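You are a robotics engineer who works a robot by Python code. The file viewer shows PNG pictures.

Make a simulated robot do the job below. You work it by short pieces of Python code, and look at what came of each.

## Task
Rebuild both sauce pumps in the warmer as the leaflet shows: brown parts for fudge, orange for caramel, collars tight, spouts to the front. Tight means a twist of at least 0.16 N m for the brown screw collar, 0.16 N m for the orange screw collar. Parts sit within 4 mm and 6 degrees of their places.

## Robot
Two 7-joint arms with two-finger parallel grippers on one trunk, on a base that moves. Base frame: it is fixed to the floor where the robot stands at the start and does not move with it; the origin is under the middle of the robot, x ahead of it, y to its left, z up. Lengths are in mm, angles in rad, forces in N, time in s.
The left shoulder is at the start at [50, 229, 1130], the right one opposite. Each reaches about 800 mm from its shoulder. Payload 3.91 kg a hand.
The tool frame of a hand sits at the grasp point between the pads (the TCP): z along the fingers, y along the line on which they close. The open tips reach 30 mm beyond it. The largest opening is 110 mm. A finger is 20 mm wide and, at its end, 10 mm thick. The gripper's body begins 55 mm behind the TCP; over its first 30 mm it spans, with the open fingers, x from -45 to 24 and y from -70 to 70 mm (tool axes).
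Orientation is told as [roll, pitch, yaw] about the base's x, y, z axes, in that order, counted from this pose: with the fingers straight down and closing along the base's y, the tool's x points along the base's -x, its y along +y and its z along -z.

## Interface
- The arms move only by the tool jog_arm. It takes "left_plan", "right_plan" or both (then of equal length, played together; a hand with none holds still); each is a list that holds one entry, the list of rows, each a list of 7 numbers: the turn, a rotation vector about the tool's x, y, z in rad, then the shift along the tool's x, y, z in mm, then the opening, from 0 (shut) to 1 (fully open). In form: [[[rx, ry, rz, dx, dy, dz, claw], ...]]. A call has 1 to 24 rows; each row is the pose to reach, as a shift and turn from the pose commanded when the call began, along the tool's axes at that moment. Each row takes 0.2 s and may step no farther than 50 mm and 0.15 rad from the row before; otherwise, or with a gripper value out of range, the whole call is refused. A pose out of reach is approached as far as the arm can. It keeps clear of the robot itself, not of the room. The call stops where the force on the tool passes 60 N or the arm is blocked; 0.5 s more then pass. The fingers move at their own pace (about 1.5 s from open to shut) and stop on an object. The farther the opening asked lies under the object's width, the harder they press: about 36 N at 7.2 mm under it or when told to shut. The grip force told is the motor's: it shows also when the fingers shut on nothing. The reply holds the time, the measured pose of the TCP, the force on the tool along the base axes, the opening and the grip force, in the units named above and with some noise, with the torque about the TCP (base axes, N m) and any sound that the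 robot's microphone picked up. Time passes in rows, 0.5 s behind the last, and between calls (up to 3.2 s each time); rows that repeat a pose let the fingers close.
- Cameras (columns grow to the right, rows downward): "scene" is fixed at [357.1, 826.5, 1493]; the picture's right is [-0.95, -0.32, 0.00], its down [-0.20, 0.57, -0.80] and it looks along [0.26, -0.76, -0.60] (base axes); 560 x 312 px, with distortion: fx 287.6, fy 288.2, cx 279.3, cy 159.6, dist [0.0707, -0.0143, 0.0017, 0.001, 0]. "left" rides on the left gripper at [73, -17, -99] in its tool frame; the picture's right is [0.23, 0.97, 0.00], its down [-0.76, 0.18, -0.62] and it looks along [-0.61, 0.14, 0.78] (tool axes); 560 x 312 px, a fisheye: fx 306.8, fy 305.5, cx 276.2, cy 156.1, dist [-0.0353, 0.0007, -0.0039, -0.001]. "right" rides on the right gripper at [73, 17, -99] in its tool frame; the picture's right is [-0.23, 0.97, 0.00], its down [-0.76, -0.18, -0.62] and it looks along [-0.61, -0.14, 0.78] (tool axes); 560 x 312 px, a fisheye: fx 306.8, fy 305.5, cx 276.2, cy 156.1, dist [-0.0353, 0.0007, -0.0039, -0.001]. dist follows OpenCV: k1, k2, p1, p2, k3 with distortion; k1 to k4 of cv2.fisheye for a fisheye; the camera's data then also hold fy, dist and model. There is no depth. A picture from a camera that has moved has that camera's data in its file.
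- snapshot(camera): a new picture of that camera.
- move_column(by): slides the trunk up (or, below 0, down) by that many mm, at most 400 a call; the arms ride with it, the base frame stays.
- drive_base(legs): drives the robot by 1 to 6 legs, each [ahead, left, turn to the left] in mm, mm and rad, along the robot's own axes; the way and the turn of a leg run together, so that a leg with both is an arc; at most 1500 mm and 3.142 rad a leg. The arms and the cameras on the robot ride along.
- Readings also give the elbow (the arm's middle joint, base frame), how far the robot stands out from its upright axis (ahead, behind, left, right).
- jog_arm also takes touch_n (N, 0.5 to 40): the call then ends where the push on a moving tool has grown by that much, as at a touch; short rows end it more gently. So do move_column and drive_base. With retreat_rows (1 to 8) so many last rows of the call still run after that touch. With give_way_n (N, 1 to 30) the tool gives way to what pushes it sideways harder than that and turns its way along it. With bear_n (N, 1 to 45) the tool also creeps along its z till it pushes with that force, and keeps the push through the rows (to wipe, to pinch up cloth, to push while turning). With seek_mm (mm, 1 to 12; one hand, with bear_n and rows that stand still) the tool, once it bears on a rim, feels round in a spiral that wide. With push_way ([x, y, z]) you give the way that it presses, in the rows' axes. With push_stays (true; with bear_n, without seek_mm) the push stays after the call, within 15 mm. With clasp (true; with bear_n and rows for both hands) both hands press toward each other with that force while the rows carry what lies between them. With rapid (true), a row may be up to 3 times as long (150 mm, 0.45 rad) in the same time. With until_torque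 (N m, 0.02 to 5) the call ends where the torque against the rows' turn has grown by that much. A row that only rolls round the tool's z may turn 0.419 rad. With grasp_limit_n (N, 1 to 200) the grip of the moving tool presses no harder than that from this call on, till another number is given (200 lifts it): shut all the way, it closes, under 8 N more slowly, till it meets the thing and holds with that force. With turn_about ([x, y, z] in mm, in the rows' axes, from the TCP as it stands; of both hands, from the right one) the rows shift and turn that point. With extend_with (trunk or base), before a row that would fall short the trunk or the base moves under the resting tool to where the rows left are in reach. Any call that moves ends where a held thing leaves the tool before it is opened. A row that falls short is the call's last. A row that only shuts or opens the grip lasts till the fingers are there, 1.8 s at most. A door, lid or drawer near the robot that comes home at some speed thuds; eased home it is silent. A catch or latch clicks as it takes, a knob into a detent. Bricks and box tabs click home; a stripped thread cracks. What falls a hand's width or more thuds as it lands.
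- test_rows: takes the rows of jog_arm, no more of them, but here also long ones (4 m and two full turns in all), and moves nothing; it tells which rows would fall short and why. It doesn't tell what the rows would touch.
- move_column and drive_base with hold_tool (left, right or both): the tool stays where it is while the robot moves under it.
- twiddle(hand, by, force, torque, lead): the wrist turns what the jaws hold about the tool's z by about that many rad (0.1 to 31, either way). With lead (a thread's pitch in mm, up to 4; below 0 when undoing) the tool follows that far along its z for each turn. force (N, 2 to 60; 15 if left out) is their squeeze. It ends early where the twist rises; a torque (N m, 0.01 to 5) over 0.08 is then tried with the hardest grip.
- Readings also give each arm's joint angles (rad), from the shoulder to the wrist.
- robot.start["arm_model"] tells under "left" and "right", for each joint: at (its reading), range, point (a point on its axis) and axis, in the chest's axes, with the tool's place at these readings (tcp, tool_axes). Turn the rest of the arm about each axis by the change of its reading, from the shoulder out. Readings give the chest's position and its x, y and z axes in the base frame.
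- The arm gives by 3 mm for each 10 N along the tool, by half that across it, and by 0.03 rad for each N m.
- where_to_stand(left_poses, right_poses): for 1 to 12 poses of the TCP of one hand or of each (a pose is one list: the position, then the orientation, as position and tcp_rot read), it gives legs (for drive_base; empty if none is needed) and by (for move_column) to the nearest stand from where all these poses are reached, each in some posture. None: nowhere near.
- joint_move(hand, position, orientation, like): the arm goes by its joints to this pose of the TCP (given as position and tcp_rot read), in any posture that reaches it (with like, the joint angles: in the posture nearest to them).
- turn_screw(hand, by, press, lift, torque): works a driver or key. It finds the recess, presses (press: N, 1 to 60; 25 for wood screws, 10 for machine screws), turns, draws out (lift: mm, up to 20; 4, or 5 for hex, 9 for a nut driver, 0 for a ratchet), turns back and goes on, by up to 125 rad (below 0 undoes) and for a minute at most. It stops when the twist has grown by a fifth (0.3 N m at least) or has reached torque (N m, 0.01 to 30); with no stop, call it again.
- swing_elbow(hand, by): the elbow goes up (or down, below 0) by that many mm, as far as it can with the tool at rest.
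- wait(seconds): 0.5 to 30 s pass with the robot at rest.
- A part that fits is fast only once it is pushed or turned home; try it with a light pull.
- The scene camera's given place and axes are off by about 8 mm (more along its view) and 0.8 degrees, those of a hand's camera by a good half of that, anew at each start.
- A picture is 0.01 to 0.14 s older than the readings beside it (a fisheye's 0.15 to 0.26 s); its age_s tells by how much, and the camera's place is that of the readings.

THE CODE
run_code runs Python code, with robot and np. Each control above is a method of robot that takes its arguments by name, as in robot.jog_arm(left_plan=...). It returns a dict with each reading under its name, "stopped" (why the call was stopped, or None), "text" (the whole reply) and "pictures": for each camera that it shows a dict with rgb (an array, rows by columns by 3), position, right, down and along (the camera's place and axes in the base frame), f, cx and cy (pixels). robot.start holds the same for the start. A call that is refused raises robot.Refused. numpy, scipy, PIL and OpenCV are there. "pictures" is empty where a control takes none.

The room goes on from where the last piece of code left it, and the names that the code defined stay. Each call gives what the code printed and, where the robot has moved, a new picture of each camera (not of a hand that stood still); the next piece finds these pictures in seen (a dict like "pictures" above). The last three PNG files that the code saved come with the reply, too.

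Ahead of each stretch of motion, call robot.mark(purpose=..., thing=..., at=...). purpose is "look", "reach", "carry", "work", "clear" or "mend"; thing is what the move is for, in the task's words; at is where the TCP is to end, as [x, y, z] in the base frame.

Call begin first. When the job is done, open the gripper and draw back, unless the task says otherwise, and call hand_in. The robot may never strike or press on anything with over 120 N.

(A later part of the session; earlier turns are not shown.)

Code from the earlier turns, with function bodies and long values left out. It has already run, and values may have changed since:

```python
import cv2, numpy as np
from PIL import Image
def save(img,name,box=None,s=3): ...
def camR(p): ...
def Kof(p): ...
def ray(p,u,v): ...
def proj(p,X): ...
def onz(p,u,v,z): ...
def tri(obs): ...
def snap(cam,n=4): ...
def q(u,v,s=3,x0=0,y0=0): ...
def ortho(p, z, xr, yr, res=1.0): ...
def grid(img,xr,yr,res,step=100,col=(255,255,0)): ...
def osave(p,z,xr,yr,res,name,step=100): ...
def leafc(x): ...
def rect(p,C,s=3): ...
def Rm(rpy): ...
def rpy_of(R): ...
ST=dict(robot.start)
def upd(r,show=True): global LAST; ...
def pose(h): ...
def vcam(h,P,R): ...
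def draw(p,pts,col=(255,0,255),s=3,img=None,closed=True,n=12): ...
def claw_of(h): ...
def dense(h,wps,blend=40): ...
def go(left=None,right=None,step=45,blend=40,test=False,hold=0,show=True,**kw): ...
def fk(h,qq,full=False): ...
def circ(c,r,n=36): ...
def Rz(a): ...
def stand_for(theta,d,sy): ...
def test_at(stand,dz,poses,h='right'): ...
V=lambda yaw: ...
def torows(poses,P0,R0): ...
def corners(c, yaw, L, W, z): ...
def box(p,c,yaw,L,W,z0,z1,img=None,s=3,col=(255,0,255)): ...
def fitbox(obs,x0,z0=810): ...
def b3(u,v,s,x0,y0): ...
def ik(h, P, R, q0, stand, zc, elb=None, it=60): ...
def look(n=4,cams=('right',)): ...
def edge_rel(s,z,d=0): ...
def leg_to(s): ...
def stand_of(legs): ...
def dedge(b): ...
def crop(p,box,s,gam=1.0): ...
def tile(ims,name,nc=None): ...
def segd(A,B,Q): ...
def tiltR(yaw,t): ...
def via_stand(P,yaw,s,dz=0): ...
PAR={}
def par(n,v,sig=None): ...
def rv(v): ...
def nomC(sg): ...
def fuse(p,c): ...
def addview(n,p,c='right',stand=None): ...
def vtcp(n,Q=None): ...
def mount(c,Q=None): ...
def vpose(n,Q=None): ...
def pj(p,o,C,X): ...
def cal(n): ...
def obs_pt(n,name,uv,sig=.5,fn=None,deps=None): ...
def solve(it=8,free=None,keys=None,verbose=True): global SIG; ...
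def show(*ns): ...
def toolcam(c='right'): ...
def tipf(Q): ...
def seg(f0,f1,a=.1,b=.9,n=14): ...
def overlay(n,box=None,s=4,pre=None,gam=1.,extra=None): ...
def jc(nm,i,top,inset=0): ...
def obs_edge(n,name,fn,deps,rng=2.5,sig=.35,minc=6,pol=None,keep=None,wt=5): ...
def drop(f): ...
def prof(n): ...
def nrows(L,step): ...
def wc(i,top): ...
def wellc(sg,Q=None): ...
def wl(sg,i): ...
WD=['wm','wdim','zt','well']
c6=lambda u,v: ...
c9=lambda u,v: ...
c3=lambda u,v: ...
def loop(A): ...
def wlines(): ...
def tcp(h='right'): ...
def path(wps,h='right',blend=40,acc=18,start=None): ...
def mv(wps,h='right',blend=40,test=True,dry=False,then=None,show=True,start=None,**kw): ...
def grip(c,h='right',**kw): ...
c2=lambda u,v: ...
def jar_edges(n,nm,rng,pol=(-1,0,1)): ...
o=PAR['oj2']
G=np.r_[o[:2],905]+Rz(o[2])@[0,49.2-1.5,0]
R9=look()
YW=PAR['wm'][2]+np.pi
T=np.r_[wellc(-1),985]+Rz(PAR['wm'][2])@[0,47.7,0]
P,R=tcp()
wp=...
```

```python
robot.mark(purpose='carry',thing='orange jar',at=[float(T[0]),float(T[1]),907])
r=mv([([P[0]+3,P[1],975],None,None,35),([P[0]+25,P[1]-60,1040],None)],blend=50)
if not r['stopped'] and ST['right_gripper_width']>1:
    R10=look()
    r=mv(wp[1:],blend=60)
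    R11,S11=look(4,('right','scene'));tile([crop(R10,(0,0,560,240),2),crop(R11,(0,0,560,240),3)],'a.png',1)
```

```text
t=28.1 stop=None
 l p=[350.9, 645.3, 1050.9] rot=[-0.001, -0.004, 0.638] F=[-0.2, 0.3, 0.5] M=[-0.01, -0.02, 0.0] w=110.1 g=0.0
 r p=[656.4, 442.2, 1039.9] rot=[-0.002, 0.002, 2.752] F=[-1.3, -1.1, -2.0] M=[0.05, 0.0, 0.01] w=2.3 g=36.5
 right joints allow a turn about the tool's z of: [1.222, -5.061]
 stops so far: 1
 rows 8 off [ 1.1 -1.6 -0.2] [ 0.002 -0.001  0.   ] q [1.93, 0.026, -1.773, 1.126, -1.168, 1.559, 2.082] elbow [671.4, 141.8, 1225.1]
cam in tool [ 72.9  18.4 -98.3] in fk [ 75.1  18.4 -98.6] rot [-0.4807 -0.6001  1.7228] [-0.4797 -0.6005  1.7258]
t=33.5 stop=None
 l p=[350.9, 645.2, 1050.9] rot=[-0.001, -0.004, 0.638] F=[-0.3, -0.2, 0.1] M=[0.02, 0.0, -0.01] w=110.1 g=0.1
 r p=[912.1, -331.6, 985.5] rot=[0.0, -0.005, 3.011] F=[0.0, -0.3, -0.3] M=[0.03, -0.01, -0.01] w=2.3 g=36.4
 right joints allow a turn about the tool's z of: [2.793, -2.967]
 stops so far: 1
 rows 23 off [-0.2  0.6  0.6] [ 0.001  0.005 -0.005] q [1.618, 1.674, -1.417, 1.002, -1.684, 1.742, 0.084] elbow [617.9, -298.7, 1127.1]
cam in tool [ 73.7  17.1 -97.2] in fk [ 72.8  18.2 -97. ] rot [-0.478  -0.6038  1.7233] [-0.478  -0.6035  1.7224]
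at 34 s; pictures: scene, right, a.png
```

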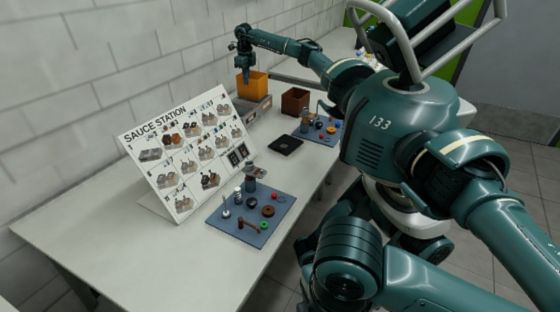

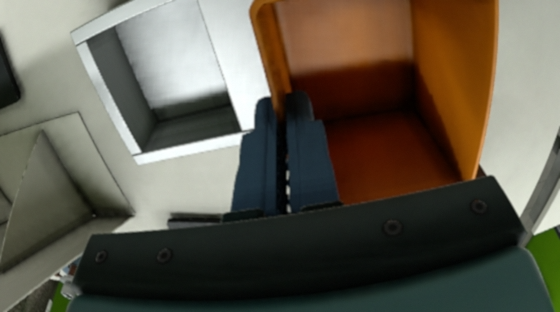

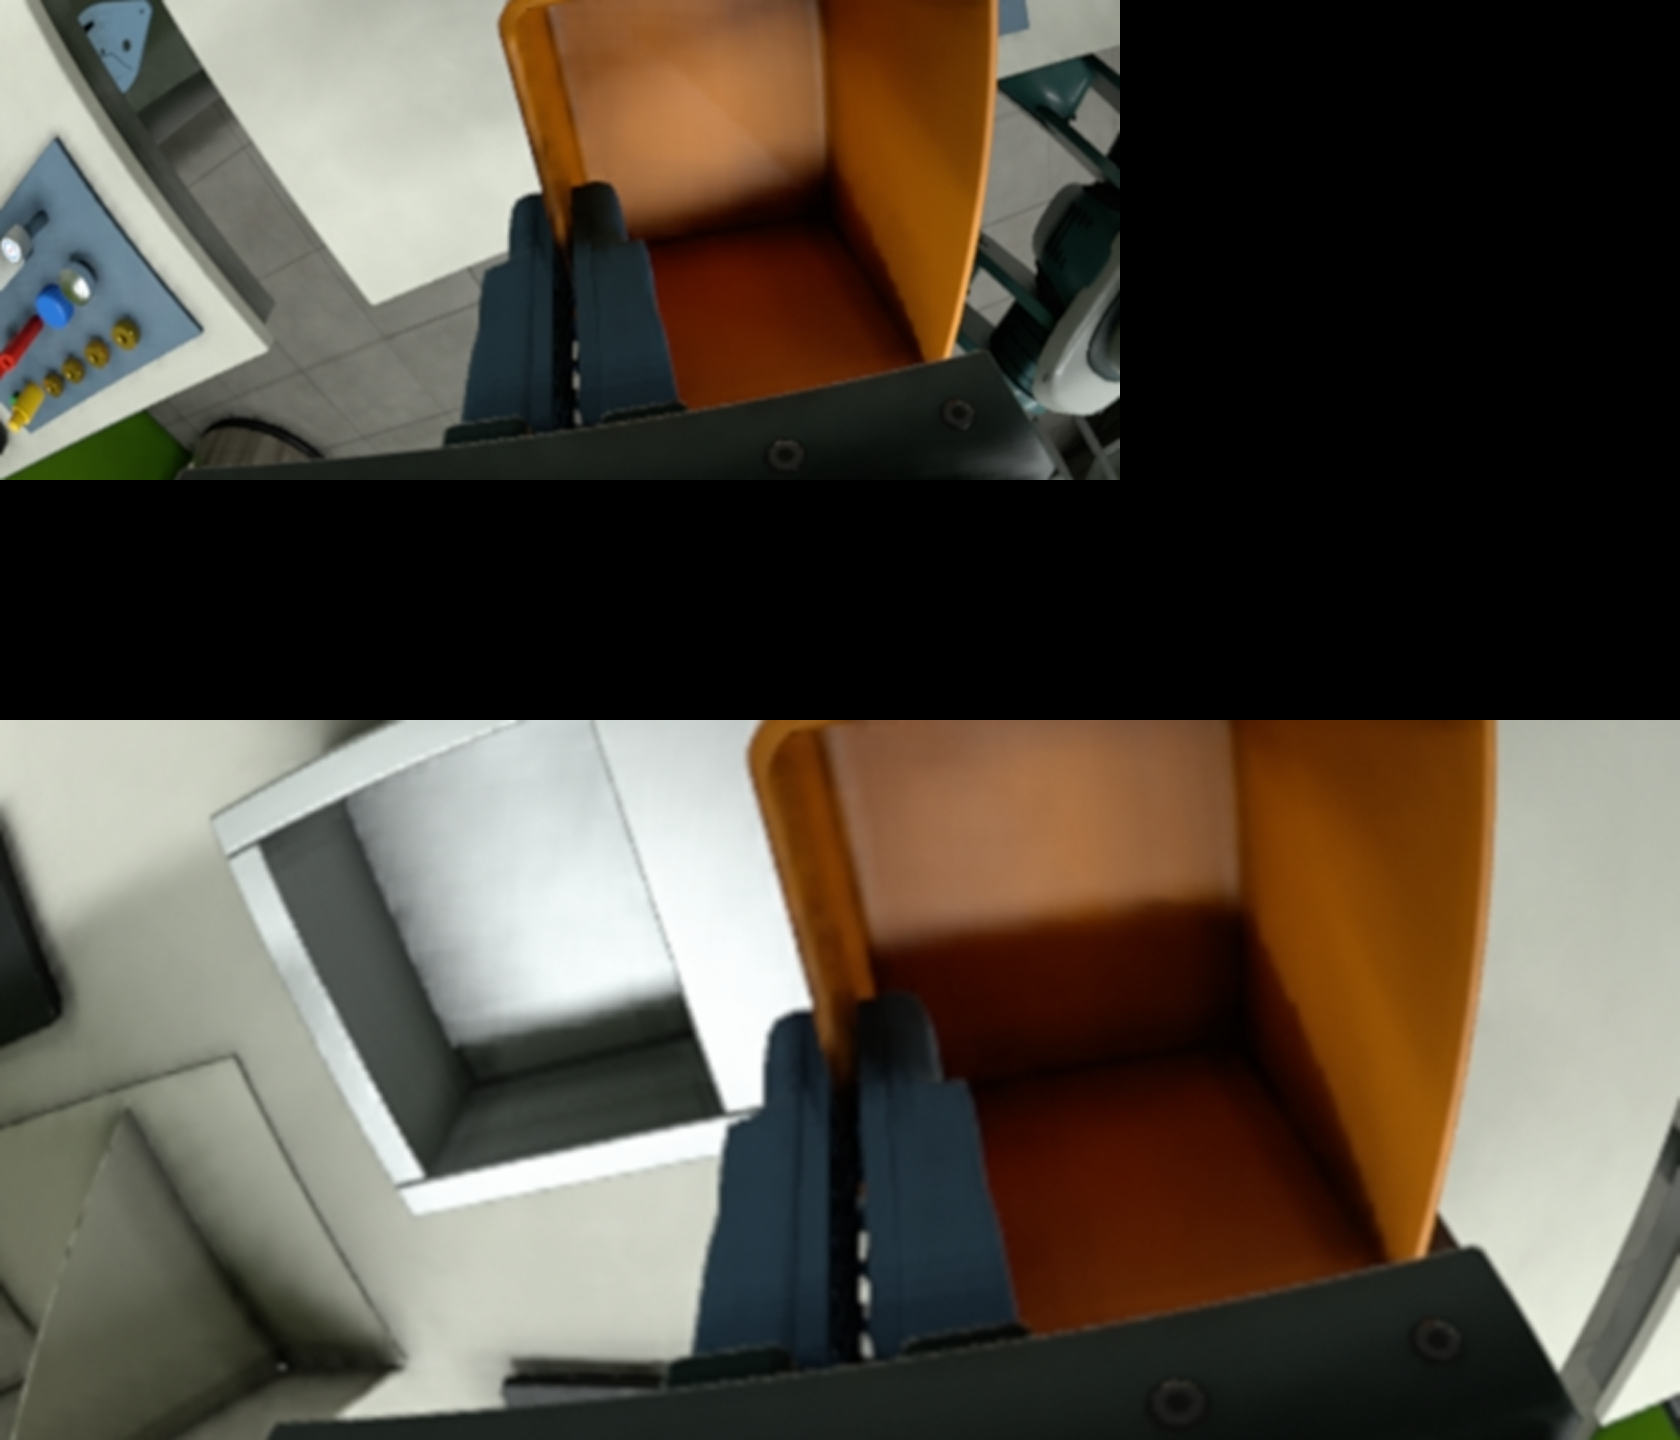

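```python
addview('R11',R11);addview('R10',R10)
c3=lambda u,v:q(u,v-720)
for nm,uv,fn in(('w3',c3(210,819),wc(3,1)),('w0',c3(416,1217),wc(0,1)),('f3',c3(259,848),wl(1,3)),('f0',c3(426,1178),wl(1,0)),('f1',c3(725,1111),wl(1,1))): obs_pt('R11','wp'+nm,uv,.6,fn,WD)
solve();show('wm','wdim','well','zt')
for rng in(2,1.5):
    obs_edge('R11','wfL',seg(wl(1,3),wl(1,0)),WD,rng,pol=1);obs_edge('R11','wfN',seg(wl(1,0),wl(1,1)),WD,rng,pol=1)
    obs_edge('R11','wfR',seg(wl(1,1),wl(1,2),.03,.2,8),WD,rng,pol=1);obs_edge('R11','wfF',seg(wl(1,2),wl(1,3),.7,.95,8),WD,rng,pol=1)
    obs_edge('R11','woN',seg(wc(0,1),wc(1,1),.03,.38),WD,rng,pol=-1,minc=3);obs_edge('R11','woL',seg(wc(3,1),wc(0,1)),WD,rng,pol=-1,minc=3);obs_edge('R11','woF',seg(wc(2,1),wc(3,1),.85,.98,8),WD,rng,pol=-1,minc=3)
    solve()
show('wm','wdim','well','zt','m_right','s_0','v_R11')
# held things: pose in the tool frame, x=[tx,ty,tz,rx,ry,rz]; object axes = (tool x, -tool y, -tool z), so z is up
FLIP=np.diag([1.,-1,-1])
def held(n,nm,X): 
    def f(Q):
        P,R=vtcp(n,Q);h=Q[nm];Xl=X(Q) if callable(X) else X
        return P+(h[:3]+Xl@rv(h[3:]).T)@(R@FLIP).T
    return f
par('hj',[0,-47.7,-5,0,0,0],[2,1,1.5,.01,.02,.01])
def hjc(n,i,top,inset=0): return held(n,'hj',lambda Q:corners([0,0],0,Q['jdim'][0]-2*inset,Q['jdim'][1]-2*inset,(top-1)*Q['jdim'][2])[i])
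for rng in(3,1.5):
    for n in('R10','R11'):
        obs_edge(n,'hjR',seg(hjc(n,1,1),hjc(n,2,1),.2,.85),['hj','jdim'],rng,pol=(-1,0,1),minc=3)
        obs_edge(n,'hjL',seg(hjc(n,3,1),hjc(n,0,1),.06,.25,8),['hj','jdim'],rng,pol=(-1,0,1),minc=3)
    solve(verbose=False)
show('hj','jdim')
ex=[loop([hjc('R11',i,0,3)(PAR)+[0,0,3] for i in range(4)]),loop([hjc('R11',i,1,3)(PAR) for i in range(4)]),loop([hjc('R11',i,1)(PAR) for i in range(4)])]
Image.fromarray(overlay('R11',(60,0,520,200),4,extra=ex)).save('a.png')
```

```text
rms 0.44 worst [(('R2', 'wpc2'), np.float64(1.3)), (('R8', 'oj2Fi'), np.float64(1.2)), (('R2', 'wpw0b'), np.float64(1.2)), (('R4', 'tl'), np.float64(1.1)), (('R1', 'wpw1'), np.float64(1.1))]
wm [ 914.321 -305.619   -0.127] +- [0.729 0.793 0.003]
wdim [147.461 278.681  64.788] +- [0.899 1.029 0.948]
well [119.066 102.55   75.123] +- [0.755 0.636 0.424]
zt [801.512] +- [0.917]
rms 0.48 worst [(('R11', 'wpf3'), np.float64(2.8)), (('R11', 'wpf1'), np.float64(1.7)), (('R2', 'wpc2'), np.float64(1.7)), (('R8', 'oj2Fi'), np.float64(1.2)), (('R4', 'tl'), np.float64(1.2))]
rms 0.49 worst [(('R11', 'wpf3'), np.float64(3.3)), (('R11', 'wpf1'), np.float64(1.9)), (('R2', 'wpc2'), np.float64(1.8)), (('R8', 'oj2Fi'), np.float64(1.2)), (('R11', 'wpw0'), np.float64(1.2))]
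wm [ 914.812 -306.217   -0.127] +- [0.635 0.731 0.003]
wdim [146.874 278.455  65.225] +- [0.616 0.964 0.931]
well [122.416 102.511  75.339] +- [0.523 0.449 0.385]
zt [801.603] +- [0.905]
m_right [-0.6169 -4.4202  0.5383  0.0031  0.0022 -0.0045] +- [0.497 0.347 0.748 0.001 0.002 0.002]
s_0 [-2.2507  1.0256  0.0009] +- [1.36  1.649 0.002]
v_R11 [ 0.0891  0.1385 -0.3921 -0.0002 -0.     -0.0003] +- [0.49  0.49  0.47  0.001 0.001 0.001]
hj [ -0.002 -47.512  -5.361   0.001   0.001   0.   ] +- [1.989 0.836 1.11  0.01  0.011 0.009]
jdim [118.213  98.558  96.091] +- [0.715 0.672 1.17 ]
at 34 s; pictures: a.png
```

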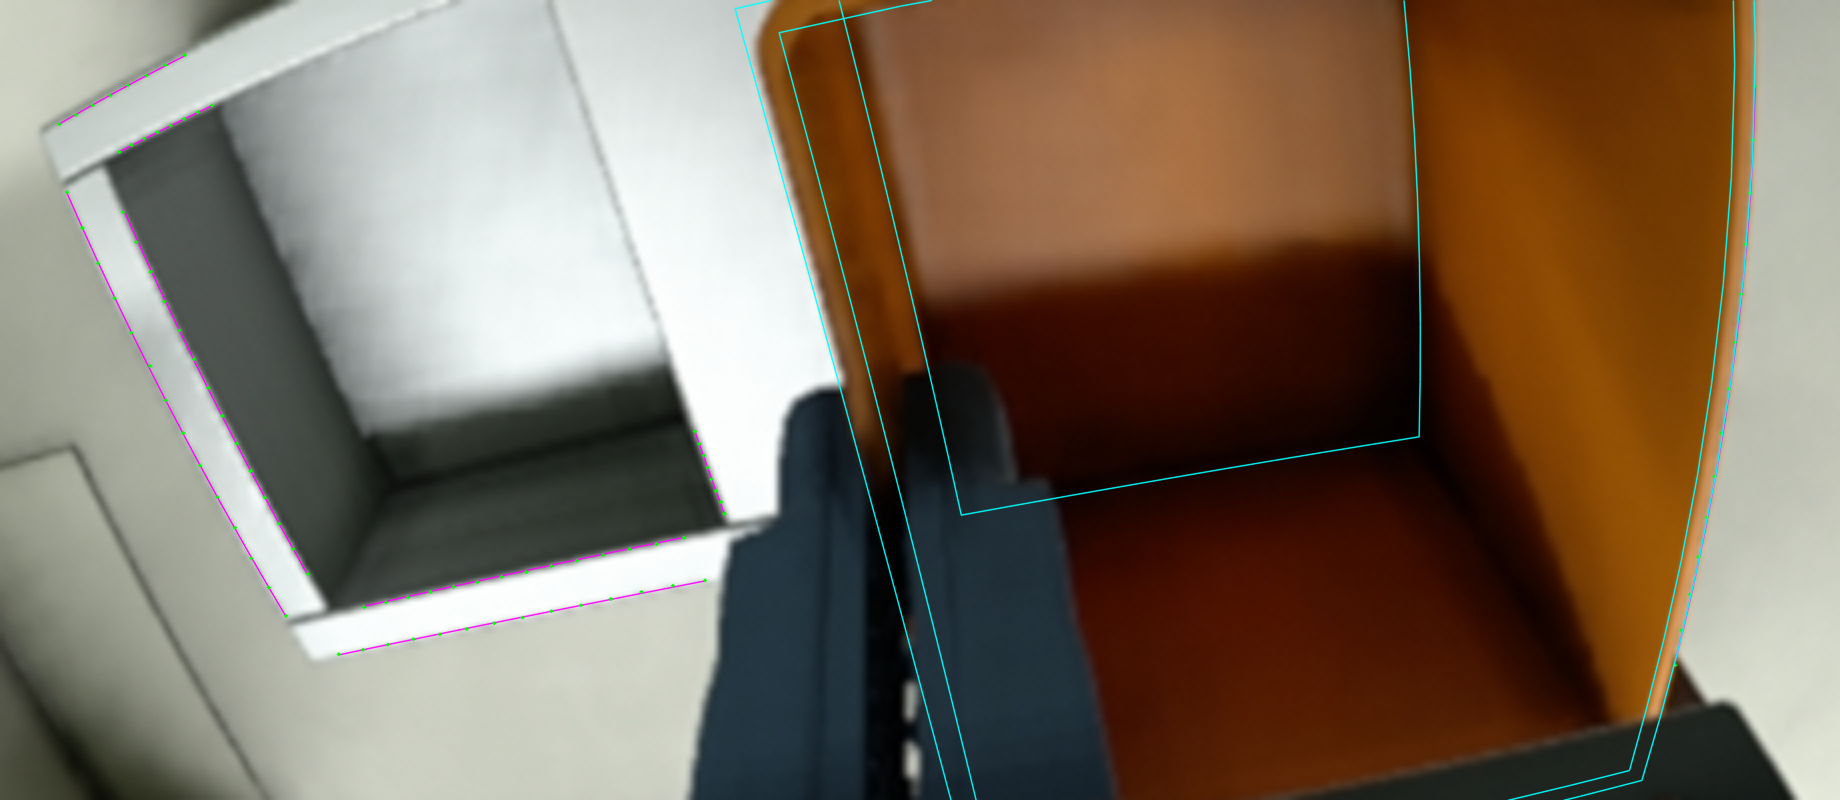

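```python
YW=PAR['wm'][2]+np.pi
T=np.r_[wellc(-1),0]+Rz(PAR['wm'][2])@[0,48.2,0];print(T)
r=mv([([T[0],T[1],975],V(YW),None,10),([T[0],T[1],901],None,None,10)],touch_n=5,blend=4)
R12=look()
```

```text
[ 911.40296324 -333.13853525    0.        ]
t=37.0 stop=stopped in row 8 (right hand): the force on the tool changed by as much as was asked; the commanded pose now lies on the row's line, as far along as the tool got
 l p=[350.9, 645.3, 1050.8] rot=[-0.001, -0.004, 0.638] F=[0.1, 0.7, -0.2] M=[0.02, -0.03, 0.01] w=110.1 g=0.1
 r p=[912.0, -332.5, 919.7] rot=[-0.002, 0.01, 3.018] F=[2.1, 1.3, 0.3] M=[0.03, -0.08, -0.02] w=2.3 g=35.9
 right joints allow a turn about the tool's z of: [2.793, -2.967]
 stops so far: 1
 stopped in row 8 (right hand): the force on the tool changed by as much as was asked; the commanded pose now lies on the row's line, as far along as the tool got
cam in tool [ 72.2  18.8 -98.1] in fk [ 73.3  19.4 -97.6] rot [-0.4789 -0.6017  1.723 ] [-0.4789 -0.6028  1.7253]
at 37 s; pictures: scene, right
```

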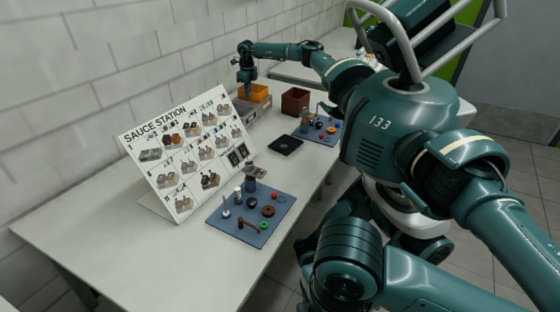

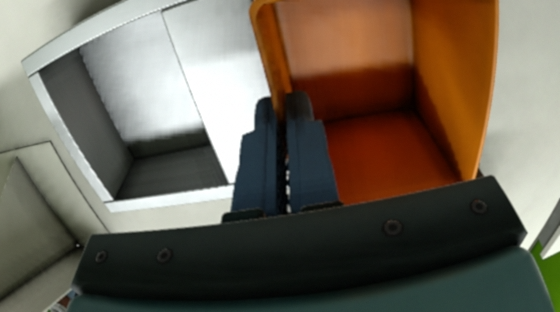

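```python
addview('R12',R12)
for rng in(3,1.5):
    n='R12'
    obs_edge(n,'wfL',seg(wl(1,3),wl(1,0)),WD,rng,pol=1);obs_edge(n,'wfN',seg(wl(1,0),wl(1,1)),WD,rng,pol=1)
    obs_edge(n,'wfR',seg(wl(1,1),wl(1,2),.03,.25,8),WD,rng,pol=1);obs_edge(n,'wfF',seg(wl(1,2),wl(1,3),.75,.95,8),WD,rng,pol=1)
    obs_edge(n,'woN',seg(wc(0,1),wc(1,1),.03,.38),WD,rng,pol=-1,minc=3);obs_edge(n,'woL',seg(wc(3,1),wc(0,1)),WD,rng,pol=-1,minc=3)
    drop(lambda k:k[0]=='R11' and k[1].startswith('wp'))
    solve()
show('wm','wdim','well','zt','v_R12')
print(tri([(cal('R11'),*q(389,487,4,60,0)),(cal('R12'),133,158),(cal('R1'),*c6(1510,692))]),wl(1,0)(PAR))
ex=[loop(corners(wellc(1),PAR['wm'][2],PAR['well'][0],PAR['well'][1],z)) for z in(806,816)]
tile([overlay('R12',(10,0,270,220),4,extra=ex),overlay('R11',(60,0,270,220),4,extra=ex)],'a.png')
```

```text
rms 0.43 worst [(('R2', 'wpc2'), np.float64(1.8)), (('R8', 'oj2Fi'), np.float64(1.2)), (('R1', 'wpf3'), np.float64(1.2)), (('R4', 'tl'), np.float64(1.2)), (('R2', 'wpw0b'), np.float64(1.1))]
rms 0.43 worst [(('R2', 'wpc2'), np.float64(1.8)), (('R8', 'oj2Fi'), np.float64(1.2)), (('R4', 'tl'), np.float64(1.2)), (('R1', 'wpf3'), np.float64(1.2)), (('R2', 'wpw0b'), np.float64(1.1))]
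wm [ 915.217 -306.017   -0.126] +- [0.523 0.651 0.003]
wdim [146.687 278.712  65.262] +- [0.587 0.93  0.899]
well [122.69  102.565  75.346] +- [0.492 0.42  0.375]
zt [801.803] +- [0.858]
v_R12 [-0.3502 -0.1912  0.0951  0.      0.0006 -0.0001] +- [0.372 0.371 0.377 0.001 0.001 0.001]
(array([ 905. , -214.6,  880.4]), [5.2, 12.8, 15.7]) [ 870.29468681 -172.67525775  867.06514776]
at 37 s; pictures: none, as the robot has not moved
```

```python
tile([overlay('R12',(40,20,250,220),4,extra=ex),overlay('R11',(60,0,270,200),4,extra=ex)],'a.png')
```

```text
at 37 s; pictures: a.png
```

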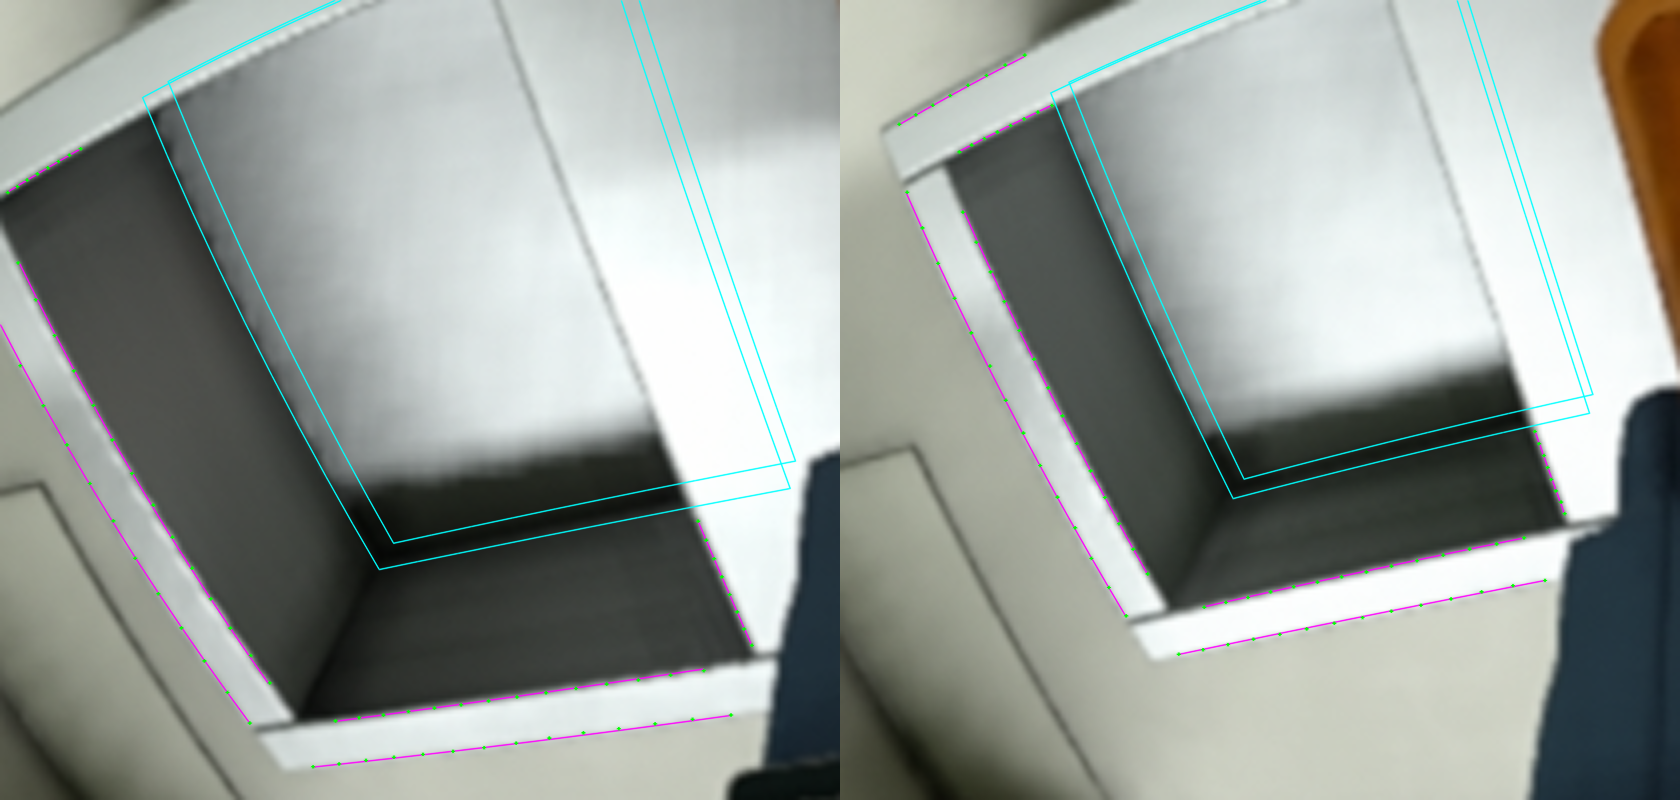

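```python
P,R=tcp()
r=mv([([912.4,-332.6,916],V(YW),None,4),([912.4,-332.6,905],None,None,4)],touch_n=8,blend=2)
print(ST['right_joint angles'])
```

```text
t=38.2 stop=stopped in row 3 (right hand): the force on the tool changed by as much as was asked; the commanded pose now lies on the row's line, as far along as the tool got
 l p=[350.6, 645.5, 1050.6] rot=[-0.001, -0.004, 0.638] F=[0.4, -0.9, -0.3] M=[-0.02, 0.02, 0.0] w=110.1 g=0.0
 r p=[912.2, -333.3, 918.1] rot=[0.003, -0.001, 3.019] F=[-0.2, 1.9, 1.2] M=[0.14, -0.15, 0.0] w=2.3 g=36.3
 right joints allow a turn about the tool's z of: [2.793, -2.967]
 stops so far: 1
 stopped in row 3 (right hand): the force on the tool changed by as much as was asked; the commanded pose now lies on the row's line, as far along as the tool got
[1.497, 1.695, -1.576, 1.019, -1.524, 1.513, 0.08]
at 38 s; pictures: scene
```

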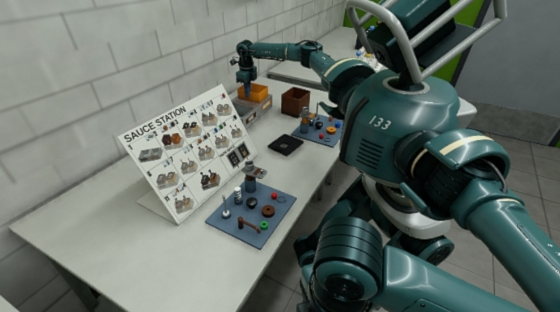

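```python
def zon(n,uv,xy):
    p=cal(n);d=ray(p,*uv);o=p['position'];t=(np.array(xy[:2])-o[:2])@d[:2]/(d[:2]@d[:2]);X=o+t*d;return round(X[2],1),round(np.linalg.norm(X[:2]-xy[:2]),1)
print(zon('R1',c6(1510,692),wl(1,3)(PAR)),zon('R1',c6(795,836),wl(-1,2)(PAR)),zon('L1',c9(845,555),wl(1,2)(PAR)),zon('L1',c9(420,537),wl(-1,2)(PAR)),zon('R12',(133,158),wl(1,0)(PAR)))
R13,S13=look(4,('right','scene'));addview('R13',R13)
ex=[loop(corners(wellc(-1),PAR['wm'][2],118,98,z)) for z in(867,913)]
tile([overlay('R13',(0,0,560,230),3,extra=ex+wlines())],'a.png')
```

```text
(np.float64(817.6), np.float64(2.2)) (np.float64(815.6), np.float64(1.7)) (np.float64(817.7), np.float64(0.7)) (np.float64(817.6), np.float64(0.5)) (np.float64(812.5), np.float64(2.9))
cam in tool [ 71.5  18.1 -99.5] in fk [ 72.1  18.1 -98.2] rot [-0.4783 -0.6063  1.722 ] [-0.4761 -0.6039  1.722 ]
at 38 s; pictures: a.png
```

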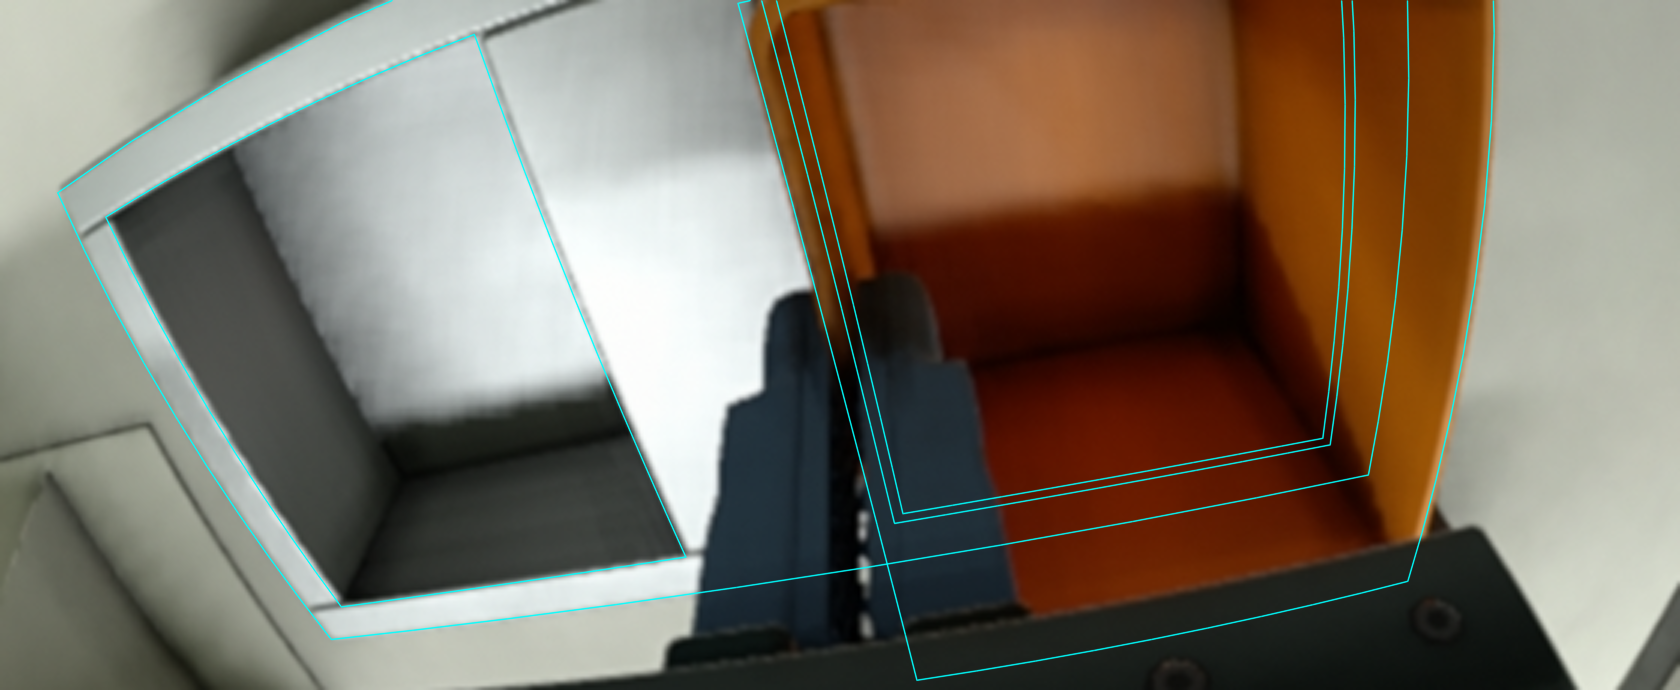

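```python
par('bj',[705,-428,-.231+np.pi/2,801.8],[50,50,1,.3])
# long axis to +y: corner 0 = (-y,-x), 1 = (-y,+x), 2 = (+y,+x), 3 = (+y,-x)
for n,i,top,uv in(('R1',3,1,c6(556,178)),('R1',0,1,c6(50,320)),('R1',1,1,c6(207,628)),('R1',2,1,c6(660,538)),('R2',0,1,q(503,416-390)),('R2',1,1,q(555,549-390)),('R2',2,1,q(742,509-390)),('R0',3,0,q(651,512))):
    obs_pt(n,'bjp%d%d'%(i,top),uv,.8,jc('bj',i,top),['bj','jdim'])
solve();show('bj')
b=PAR['bj'];GB=np.r_[b[:2],902]+Rz(b[2])@[0,47.7,0];print(GB)
P,R=tcp()
robot.mark(purpose='clear',thing='orange jar',at=[float(P[0]),float(P[1]),975])
grip(.25)
H=GB+Rz(b[2])@[-25,0,0];H[2]=1005
robot.mark(purpose='reach',thing='brown jar',at=GB.round().tolist())
mv([([P[0],P[1],1000],None,.25,35),([790,-390,1020],V(2.2),.4),(H,V(b[2]),.5)])
R14,S14=look(4,('right','scene'));addview('R14',R14)
Image.fromarray(overlay('R14',(0,0,560,230),3,extra=[loop([jc('bj',i,1)(PAR) for i in range(4)])])).save('a.png')
```

```text
rms 0.45 worst [(('R2', 'wpc2'), np.float64(1.9)), (('R2', 'bjp01'), np.float64(1.3)), (('R4', 'tl'), np.float64(1.2)), (('R8', 'oj2Fi'), np.float64(1.2)), (('R1', 'wpf3'), np.float64(1.1))]
bj [ 700.671 -432.236    1.345  801.742] +- [1.377 1.191 0.007 0.298]
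[ 654.17935838 -421.5655777   902.        ]
t=39.8 stop=None
 l p=[350.9, 645.3, 1050.9] rot=[-0.001, -0.004, 0.638] F=[-1.0, -0.5, -0.4] M=[0.03, -0.02, 0.05] w=110.1 g=0.0
 r p=[911.0, -333.4, 918.9] rot=[0.003, -0.001, 3.019] F=[-0.9, 0.0, 0.5] M=[-0.05, -0.02, -0.04] w=27.6 g=0.0
 right joints allow a turn about the tool's z of: [2.793, -2.967]
 stops so far: 1
t=43.8 stop=None
 l p=[350.8, 645.2, 1050.9] rot=[-0.001, -0.004, 0.638] F=[0.1, 0.7, 0.6] M=[0.0, 0.0, -0.03] w=110.1 g=0.0
 r p=[648.6, -446.9, 1004.9] rot=[0.007, 0.002, 1.345] F=[0.6, -0.6, 0.1] M=[0.01, -0.01, 0.01] w=54.4 g=0.1
 right joints allow a turn about the tool's z of: [2.967, -4.363]
 stops so far: 1
 rows 18 off [ 0.1 -0.5 -0. ] [-0.001  0.008 -0.001] q [1.44, 2.515, -1.388, 1.566, -1.468, 1.684, 1.499] elbow [369.2, -341.5, 1161.6]
cam in tool [ 74.7  17.4 -98.8] in fk [ 75.7  17.4 -98.7] rot [-0.4787 -0.6034  1.7253] [-0.4792 -0.6037  1.7229]
at 44 s; pictures: scene, right, a.png
```

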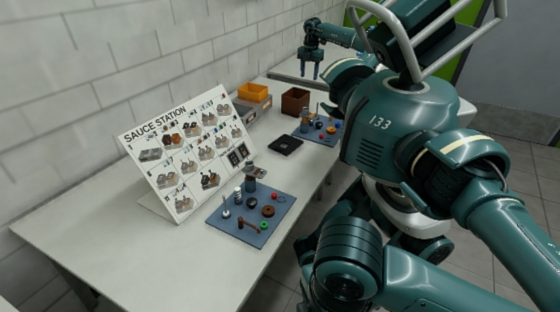

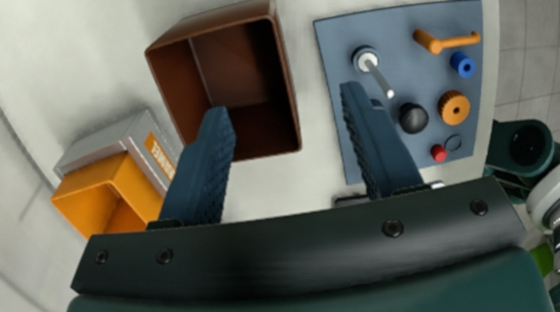

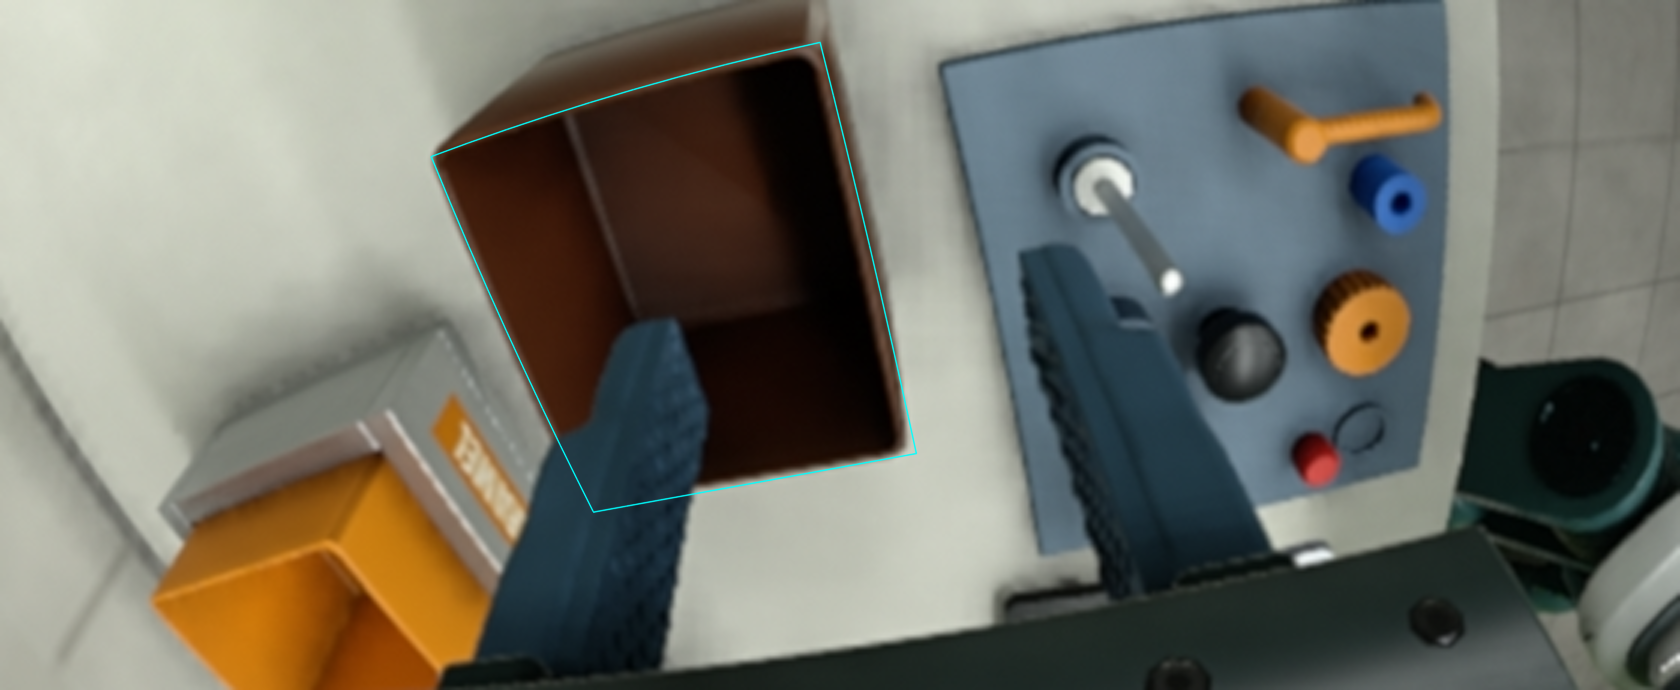

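```python
for k,uv in dict(blh=(1401,202),C=(1419,465),D=(1446,0),E=(1040,555)).items():
    if k!='D': obs_pt('R14',k,q(*uv),.35 if k=='blh' else .7)
par('G',[613,-430,803]);obs_pt('R14','G',q(939,64),.7);obs_pt('R4','G',q(1588,473),1)
par('oh',[490,-280,820]);obs_pt('R14','oh',q(1369,331),.35);obs_pt('R0','oh',q(679,267),.35)
for rng in(3,1.5):
    obs_edge('R14','bjN',seg(jc('bj',3,1),jc('bj',0,1),.05,.7),['bj','jdim'],rng,pol=1)
    obs_edge('R14','bjF',seg(jc('bj',1,1),jc('bj',2,1),.08,.6),['bj','jdim'],rng,pol=1)
    obs_edge('R14','bjL',seg(jc('bj',2,1),jc('bj',3,1),.4,.92),['bj','jdim'],rng,pol=1)
    obs_edge('R14','bjRi',seg(jc('bj',0,1,3),jc('bj',1,1,3),.1,.5),['bj','jdim'],rng,pol=1,sig=.7)
    solve(verbose=rng<2)
show('bj','jdim','m_right','v_R14','C','E','G','oh','blh')
b=PAR['bj'];GB=np.r_[b[:2],902]+Rz(b[2])@[0,47.6,0];print(GB)
mv([([GB[0],GB[1],965],V(b[2]),.4),(GB,None,.3,25)],blend=25)
R15=look();addview('R15',R15)
Image.fromarray(overlay('R15',(0,0,560,230),2,extra=[loop([jc('bj',i,1)(PAR) for i in range(4)])])).save('a.png')
```

```text
rms 0.46 worst [(('R2', 'wpc2'), np.float64(1.9)), (('R14', 'bjN'), np.float64(1.8)), (('R2', 'bjp01'), np.float64(1.6)), (('R1', 'bjp01'), np.float64(1.4)), (('R4', 'tl'), np.float64(1.2))]
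bj [ 701.094 -433.657    1.342  801.768] +- [0.59  0.533 0.004 0.284]
jdim [118.127  98.622  96.103] +- [0.468 0.452 0.903]
m_right [-0.3757 -4.511   0.2069  0.0033  0.0016 -0.0068] +- [0.448 0.302 0.637 0.001 0.002 0.001]
v_R14 [-0.1019  0.1255 -0.1874 -0.0001  0.0001  0.0004] +- [0.465 0.467 0.417 0.001 0.001 0.001]
C [ 460.318 -177.015  802.116] +- [0.834 0.995 1.401]
E [ 656.428 -212.547  801.989] +- [0.91  1.008 1.275]
G [ 616.537 -438.078  802.305] +- [0.864 1.103 3.045]
oh [ 491.364 -283.314  820.555] +- [0.715 0.838 1.142]
blh [ 471.189 -338.672  825.372] +- [0.738 0.767 1.107]
[ 654.73773068 -422.84538225  902.        ]
t=46.2 stop=None
 l p=[350.9, 645.2, 1050.9] rot=[-0.001, -0.004, 0.638] F=[-0.4, -0.7, 0.4] M=[0.05, 0.0, 0.0] w=110.1 g=0.1
 r p=[656.8, -422.6, 901.6] rot=[-0.002, -0.002, 1.337] F=[0.3, -1.2, 0.0] M=[0.0, 0.0, 0.01] w=33.2 g=0.1
 right joints allow a turn about the tool's z of: [1.396, -4.538]
 stops so far: 1
 rows 7 off [ 1.6  0.4 -0.4] [ 0.001 -0.002 -0.005] q [1.564, 2.52, -1.658, 1.676, -1.574, 1.478, 1.595] elbow [366.2, -342.3, 1116.8]
cam in tool [ 74.4  17.3 -97.7] in fk [ 74.6  16.3 -97.6] rot [-0.4775 -0.604   1.7233] [-0.4781 -0.6051  1.7227]
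at 46 s; pictures: scene, right, a.png
```

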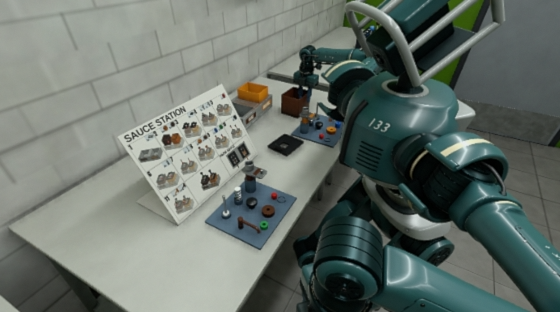

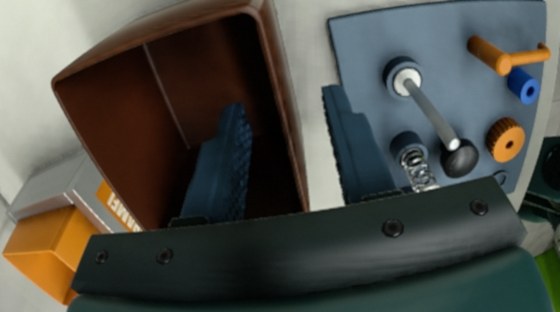

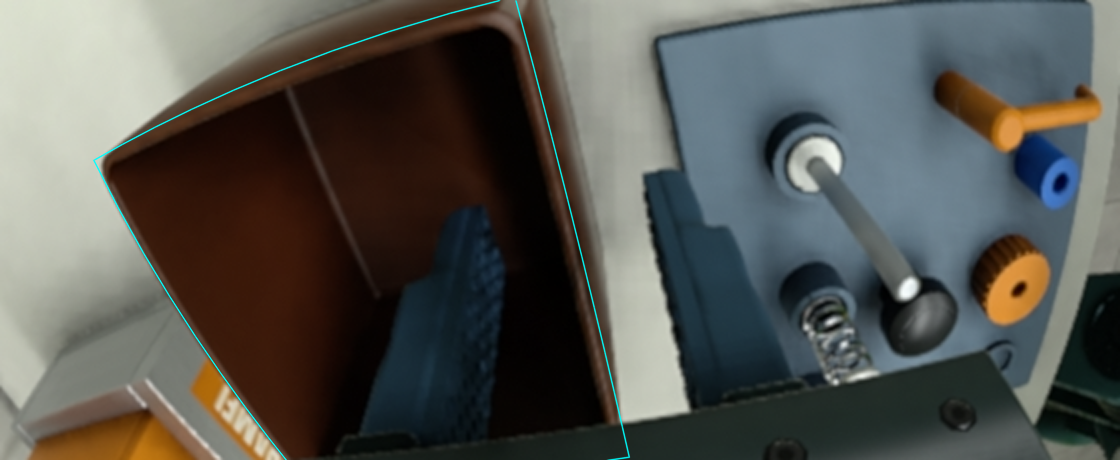

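```python
grip(0.)
P,R=tcp();ZP=P[2]
YW=PAR['wm'][2]+np.pi
T=np.r_[wellc(1),983]+Rz(PAR['wm'][2])@[0,-47,0];print(T)
robot.mark(purpose='carry',thing='brown jar',at=[float(T[0]),float(T[1]),918])
if 1<ST['right_gripper_width']<5:
    mv([([P[0]+3,P[1],1035],None,None,40),([790,-330,1040],V(2.5)),([T[0]-3,T[1],1030],V(YW)),(T,None,None,25)],blend=45)
    R16=look();addview('R16',R16)
    Image.fromarray(overlay('R16',(0,0,560,230),3,extra=wlines())).save('a.png')
```

```text
t=47.0 stop=None
 l p=[350.9, 645.2, 1050.9] rot=[-0.001, -0.004, 0.638] F=[0.3, 0.8, 0.0] M=[-0.01, 0.0, 0.01] w=110.1 g=0.1
 r p=[656.9, -422.7, 901.6] rot=[-0.002, -0.002, 1.337] F=[-0.2, -0.4, 1.0] M=[0.0, -0.01, -0.01] w=2.7 g=35.8
 right joints allow a turn about the tool's z of: [1.396, -4.538]
 stops so far: 1
[ 918.80112782 -278.18040348  983.        ]
t=51.3 stop=None
 l p=[350.9, 645.2, 1050.9] rot=[-0.001, -0.004, 0.638] F=[-1.5, 0.1, 0.0] M=[0.0, 0.01, 0.0] w=110.1 g=0.1
 r p=[917.2, -277.0, 982.7] rot=[-0.002, 0.003, 3.018] F=[-0.2, 1.2, -1.1] M=[-0.05, 0.02, 0.0] w=2.7 g=36.2
 right joints allow a turn about the tool's z of: [2.618, -3.142]
 stops so far: 1
 rows 20 off [-2.   1.6  0.2] [ 0.001 -0.004  0.   ] q [1.044, 1.689, -0.939, 1.169, -1.559, 1.689, 0.258] elbow [617.6, -296.9, 1133.8]
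cam in tool [ 74.1  17.6 -98.1] in fk [ 75.1  18.5 -97. ] rot [-0.4783 -0.6009  1.7255] [-0.4783 -0.6029  1.7244]
at 51 s; pictures: scene, right, a.png
```

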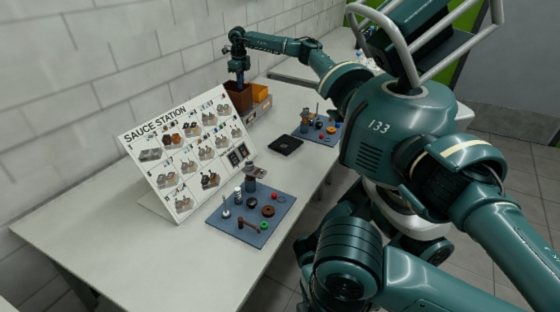

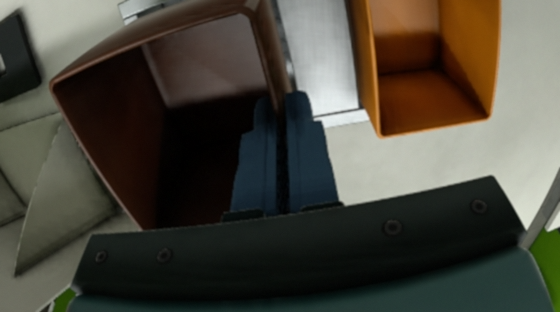

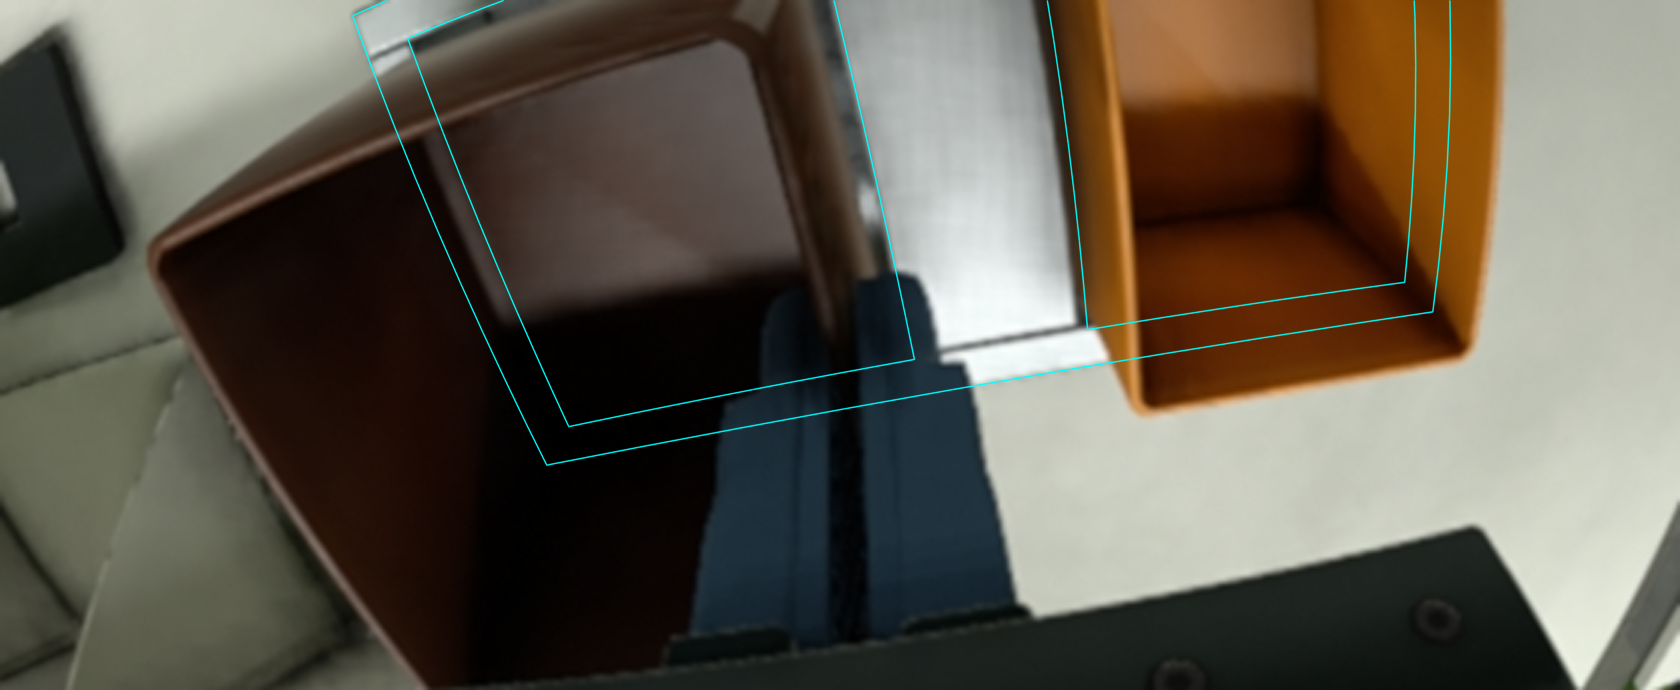

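```python
par('hb',[0,47,-4,0,0,0],[3,1.5,2,.01,.02,.01])
def hbc(n,i,top,inset=0): return held(n,'hb',lambda Q:corners([0,0],0,Q['jdim'][0]-2*inset,Q['jdim'][1]-2*inset,(top-1)*Q['jdim'][2])[i])
par('oj3',[*wellc(-1),PAR['wm'][2],817.5],[3,3,.02,1])
for rng in(4,1.5):
    n='R16'
    obs_edge(n,'hbL',seg(hbc(n,3,1),hbc(n,0,1),.08,.65),['hb','jdim'],rng,pol=(-.5,.5,1),minc=2)
    obs_edge(n,'hbFi',seg(hbc(n,2,1,3),hbc(n,3,1,3),.08,.9),['hb','jdim'],rng,pol=1,minc=2,sig=.6)
    obs_edge(n,'hbRi',seg(hbc(n,1,1,3),hbc(n,2,1,3),.68,.9,8),['hb','jdim'],rng,pol=1,minc=1.5,sig=.6)
    obs_edge(n,'wcL',seg(wl(-1,3),wl(-1,0),.3,.95),WD,rng,pol=1)
    obs_edge(n,'woN',seg(wc(0,1),wc(1,1),.49,.6,8),WD,rng,pol=-1,minc=3)
    obs_edge(n,'ojN',seg(jc('oj3',0,1),jc('oj3',1,1)),['oj3','jdim'],rng,pol=(-1,0,1),minc=3)
    obs_edge(n,'ojR',seg(jc('oj3',1,1),jc('oj3',2,1),.05,.7),['oj3','jdim'],rng,pol=(-1,0,1),minc=3)
    obs_edge(n,'ojL',seg(jc('oj3',3,1),jc('oj3',0,1),.3,.92),['oj3','jdim'],rng,pol=-1,minc=2,sig=.6)
    solve(verbose=rng<2)
show('hb','jdim','wm','well','wdim','oj3','v_R16');print(wellc(1),wellc(-1))
Image.fromarray(overlay('R16',(30,0,520,230),4)).save('a.png')
```

```text
rms 0.47 worst [(('R2', 'wpc2'), np.float64(2.0)), (('R2', 'bjp01'), np.float64(1.8)), (('R14', 'bjN'), np.float64(1.8)), (('R1', 'bjp01'), np.float64(1.7)), (('R1', 'wpc0'), np.float64(1.3))]
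hb [-0.304 47.159 -4.981  0.     0.002  0.006] +- [0.417 0.377 0.916 0.009 0.007 0.004]
jdim [118.404  98.895  95.789] +- [0.444 0.424 0.839]
wm [ 915.502 -304.984   -0.123] +- [0.406 0.358 0.002]
well [123.098 102.95   74.834] +- [0.378 0.319 0.28 ]
wdim [147.12  278.174  64.678] +- [0.456 0.788 0.755]
oj3 [ 905.13  -381.104   -0.125  817.571] +- [1.025 2.979 0.006 0.97 ]
v_R16 [-0.4454 -0.624   0.3599 -0.0003  0.0003 -0.0001] +- [0.391 0.438 0.452 0.001 0.001 0.001]
[ 924.69777402 -230.71642462] [ 906.30636183 -379.2506458 ]
at 51 s; pictures: a.png
```

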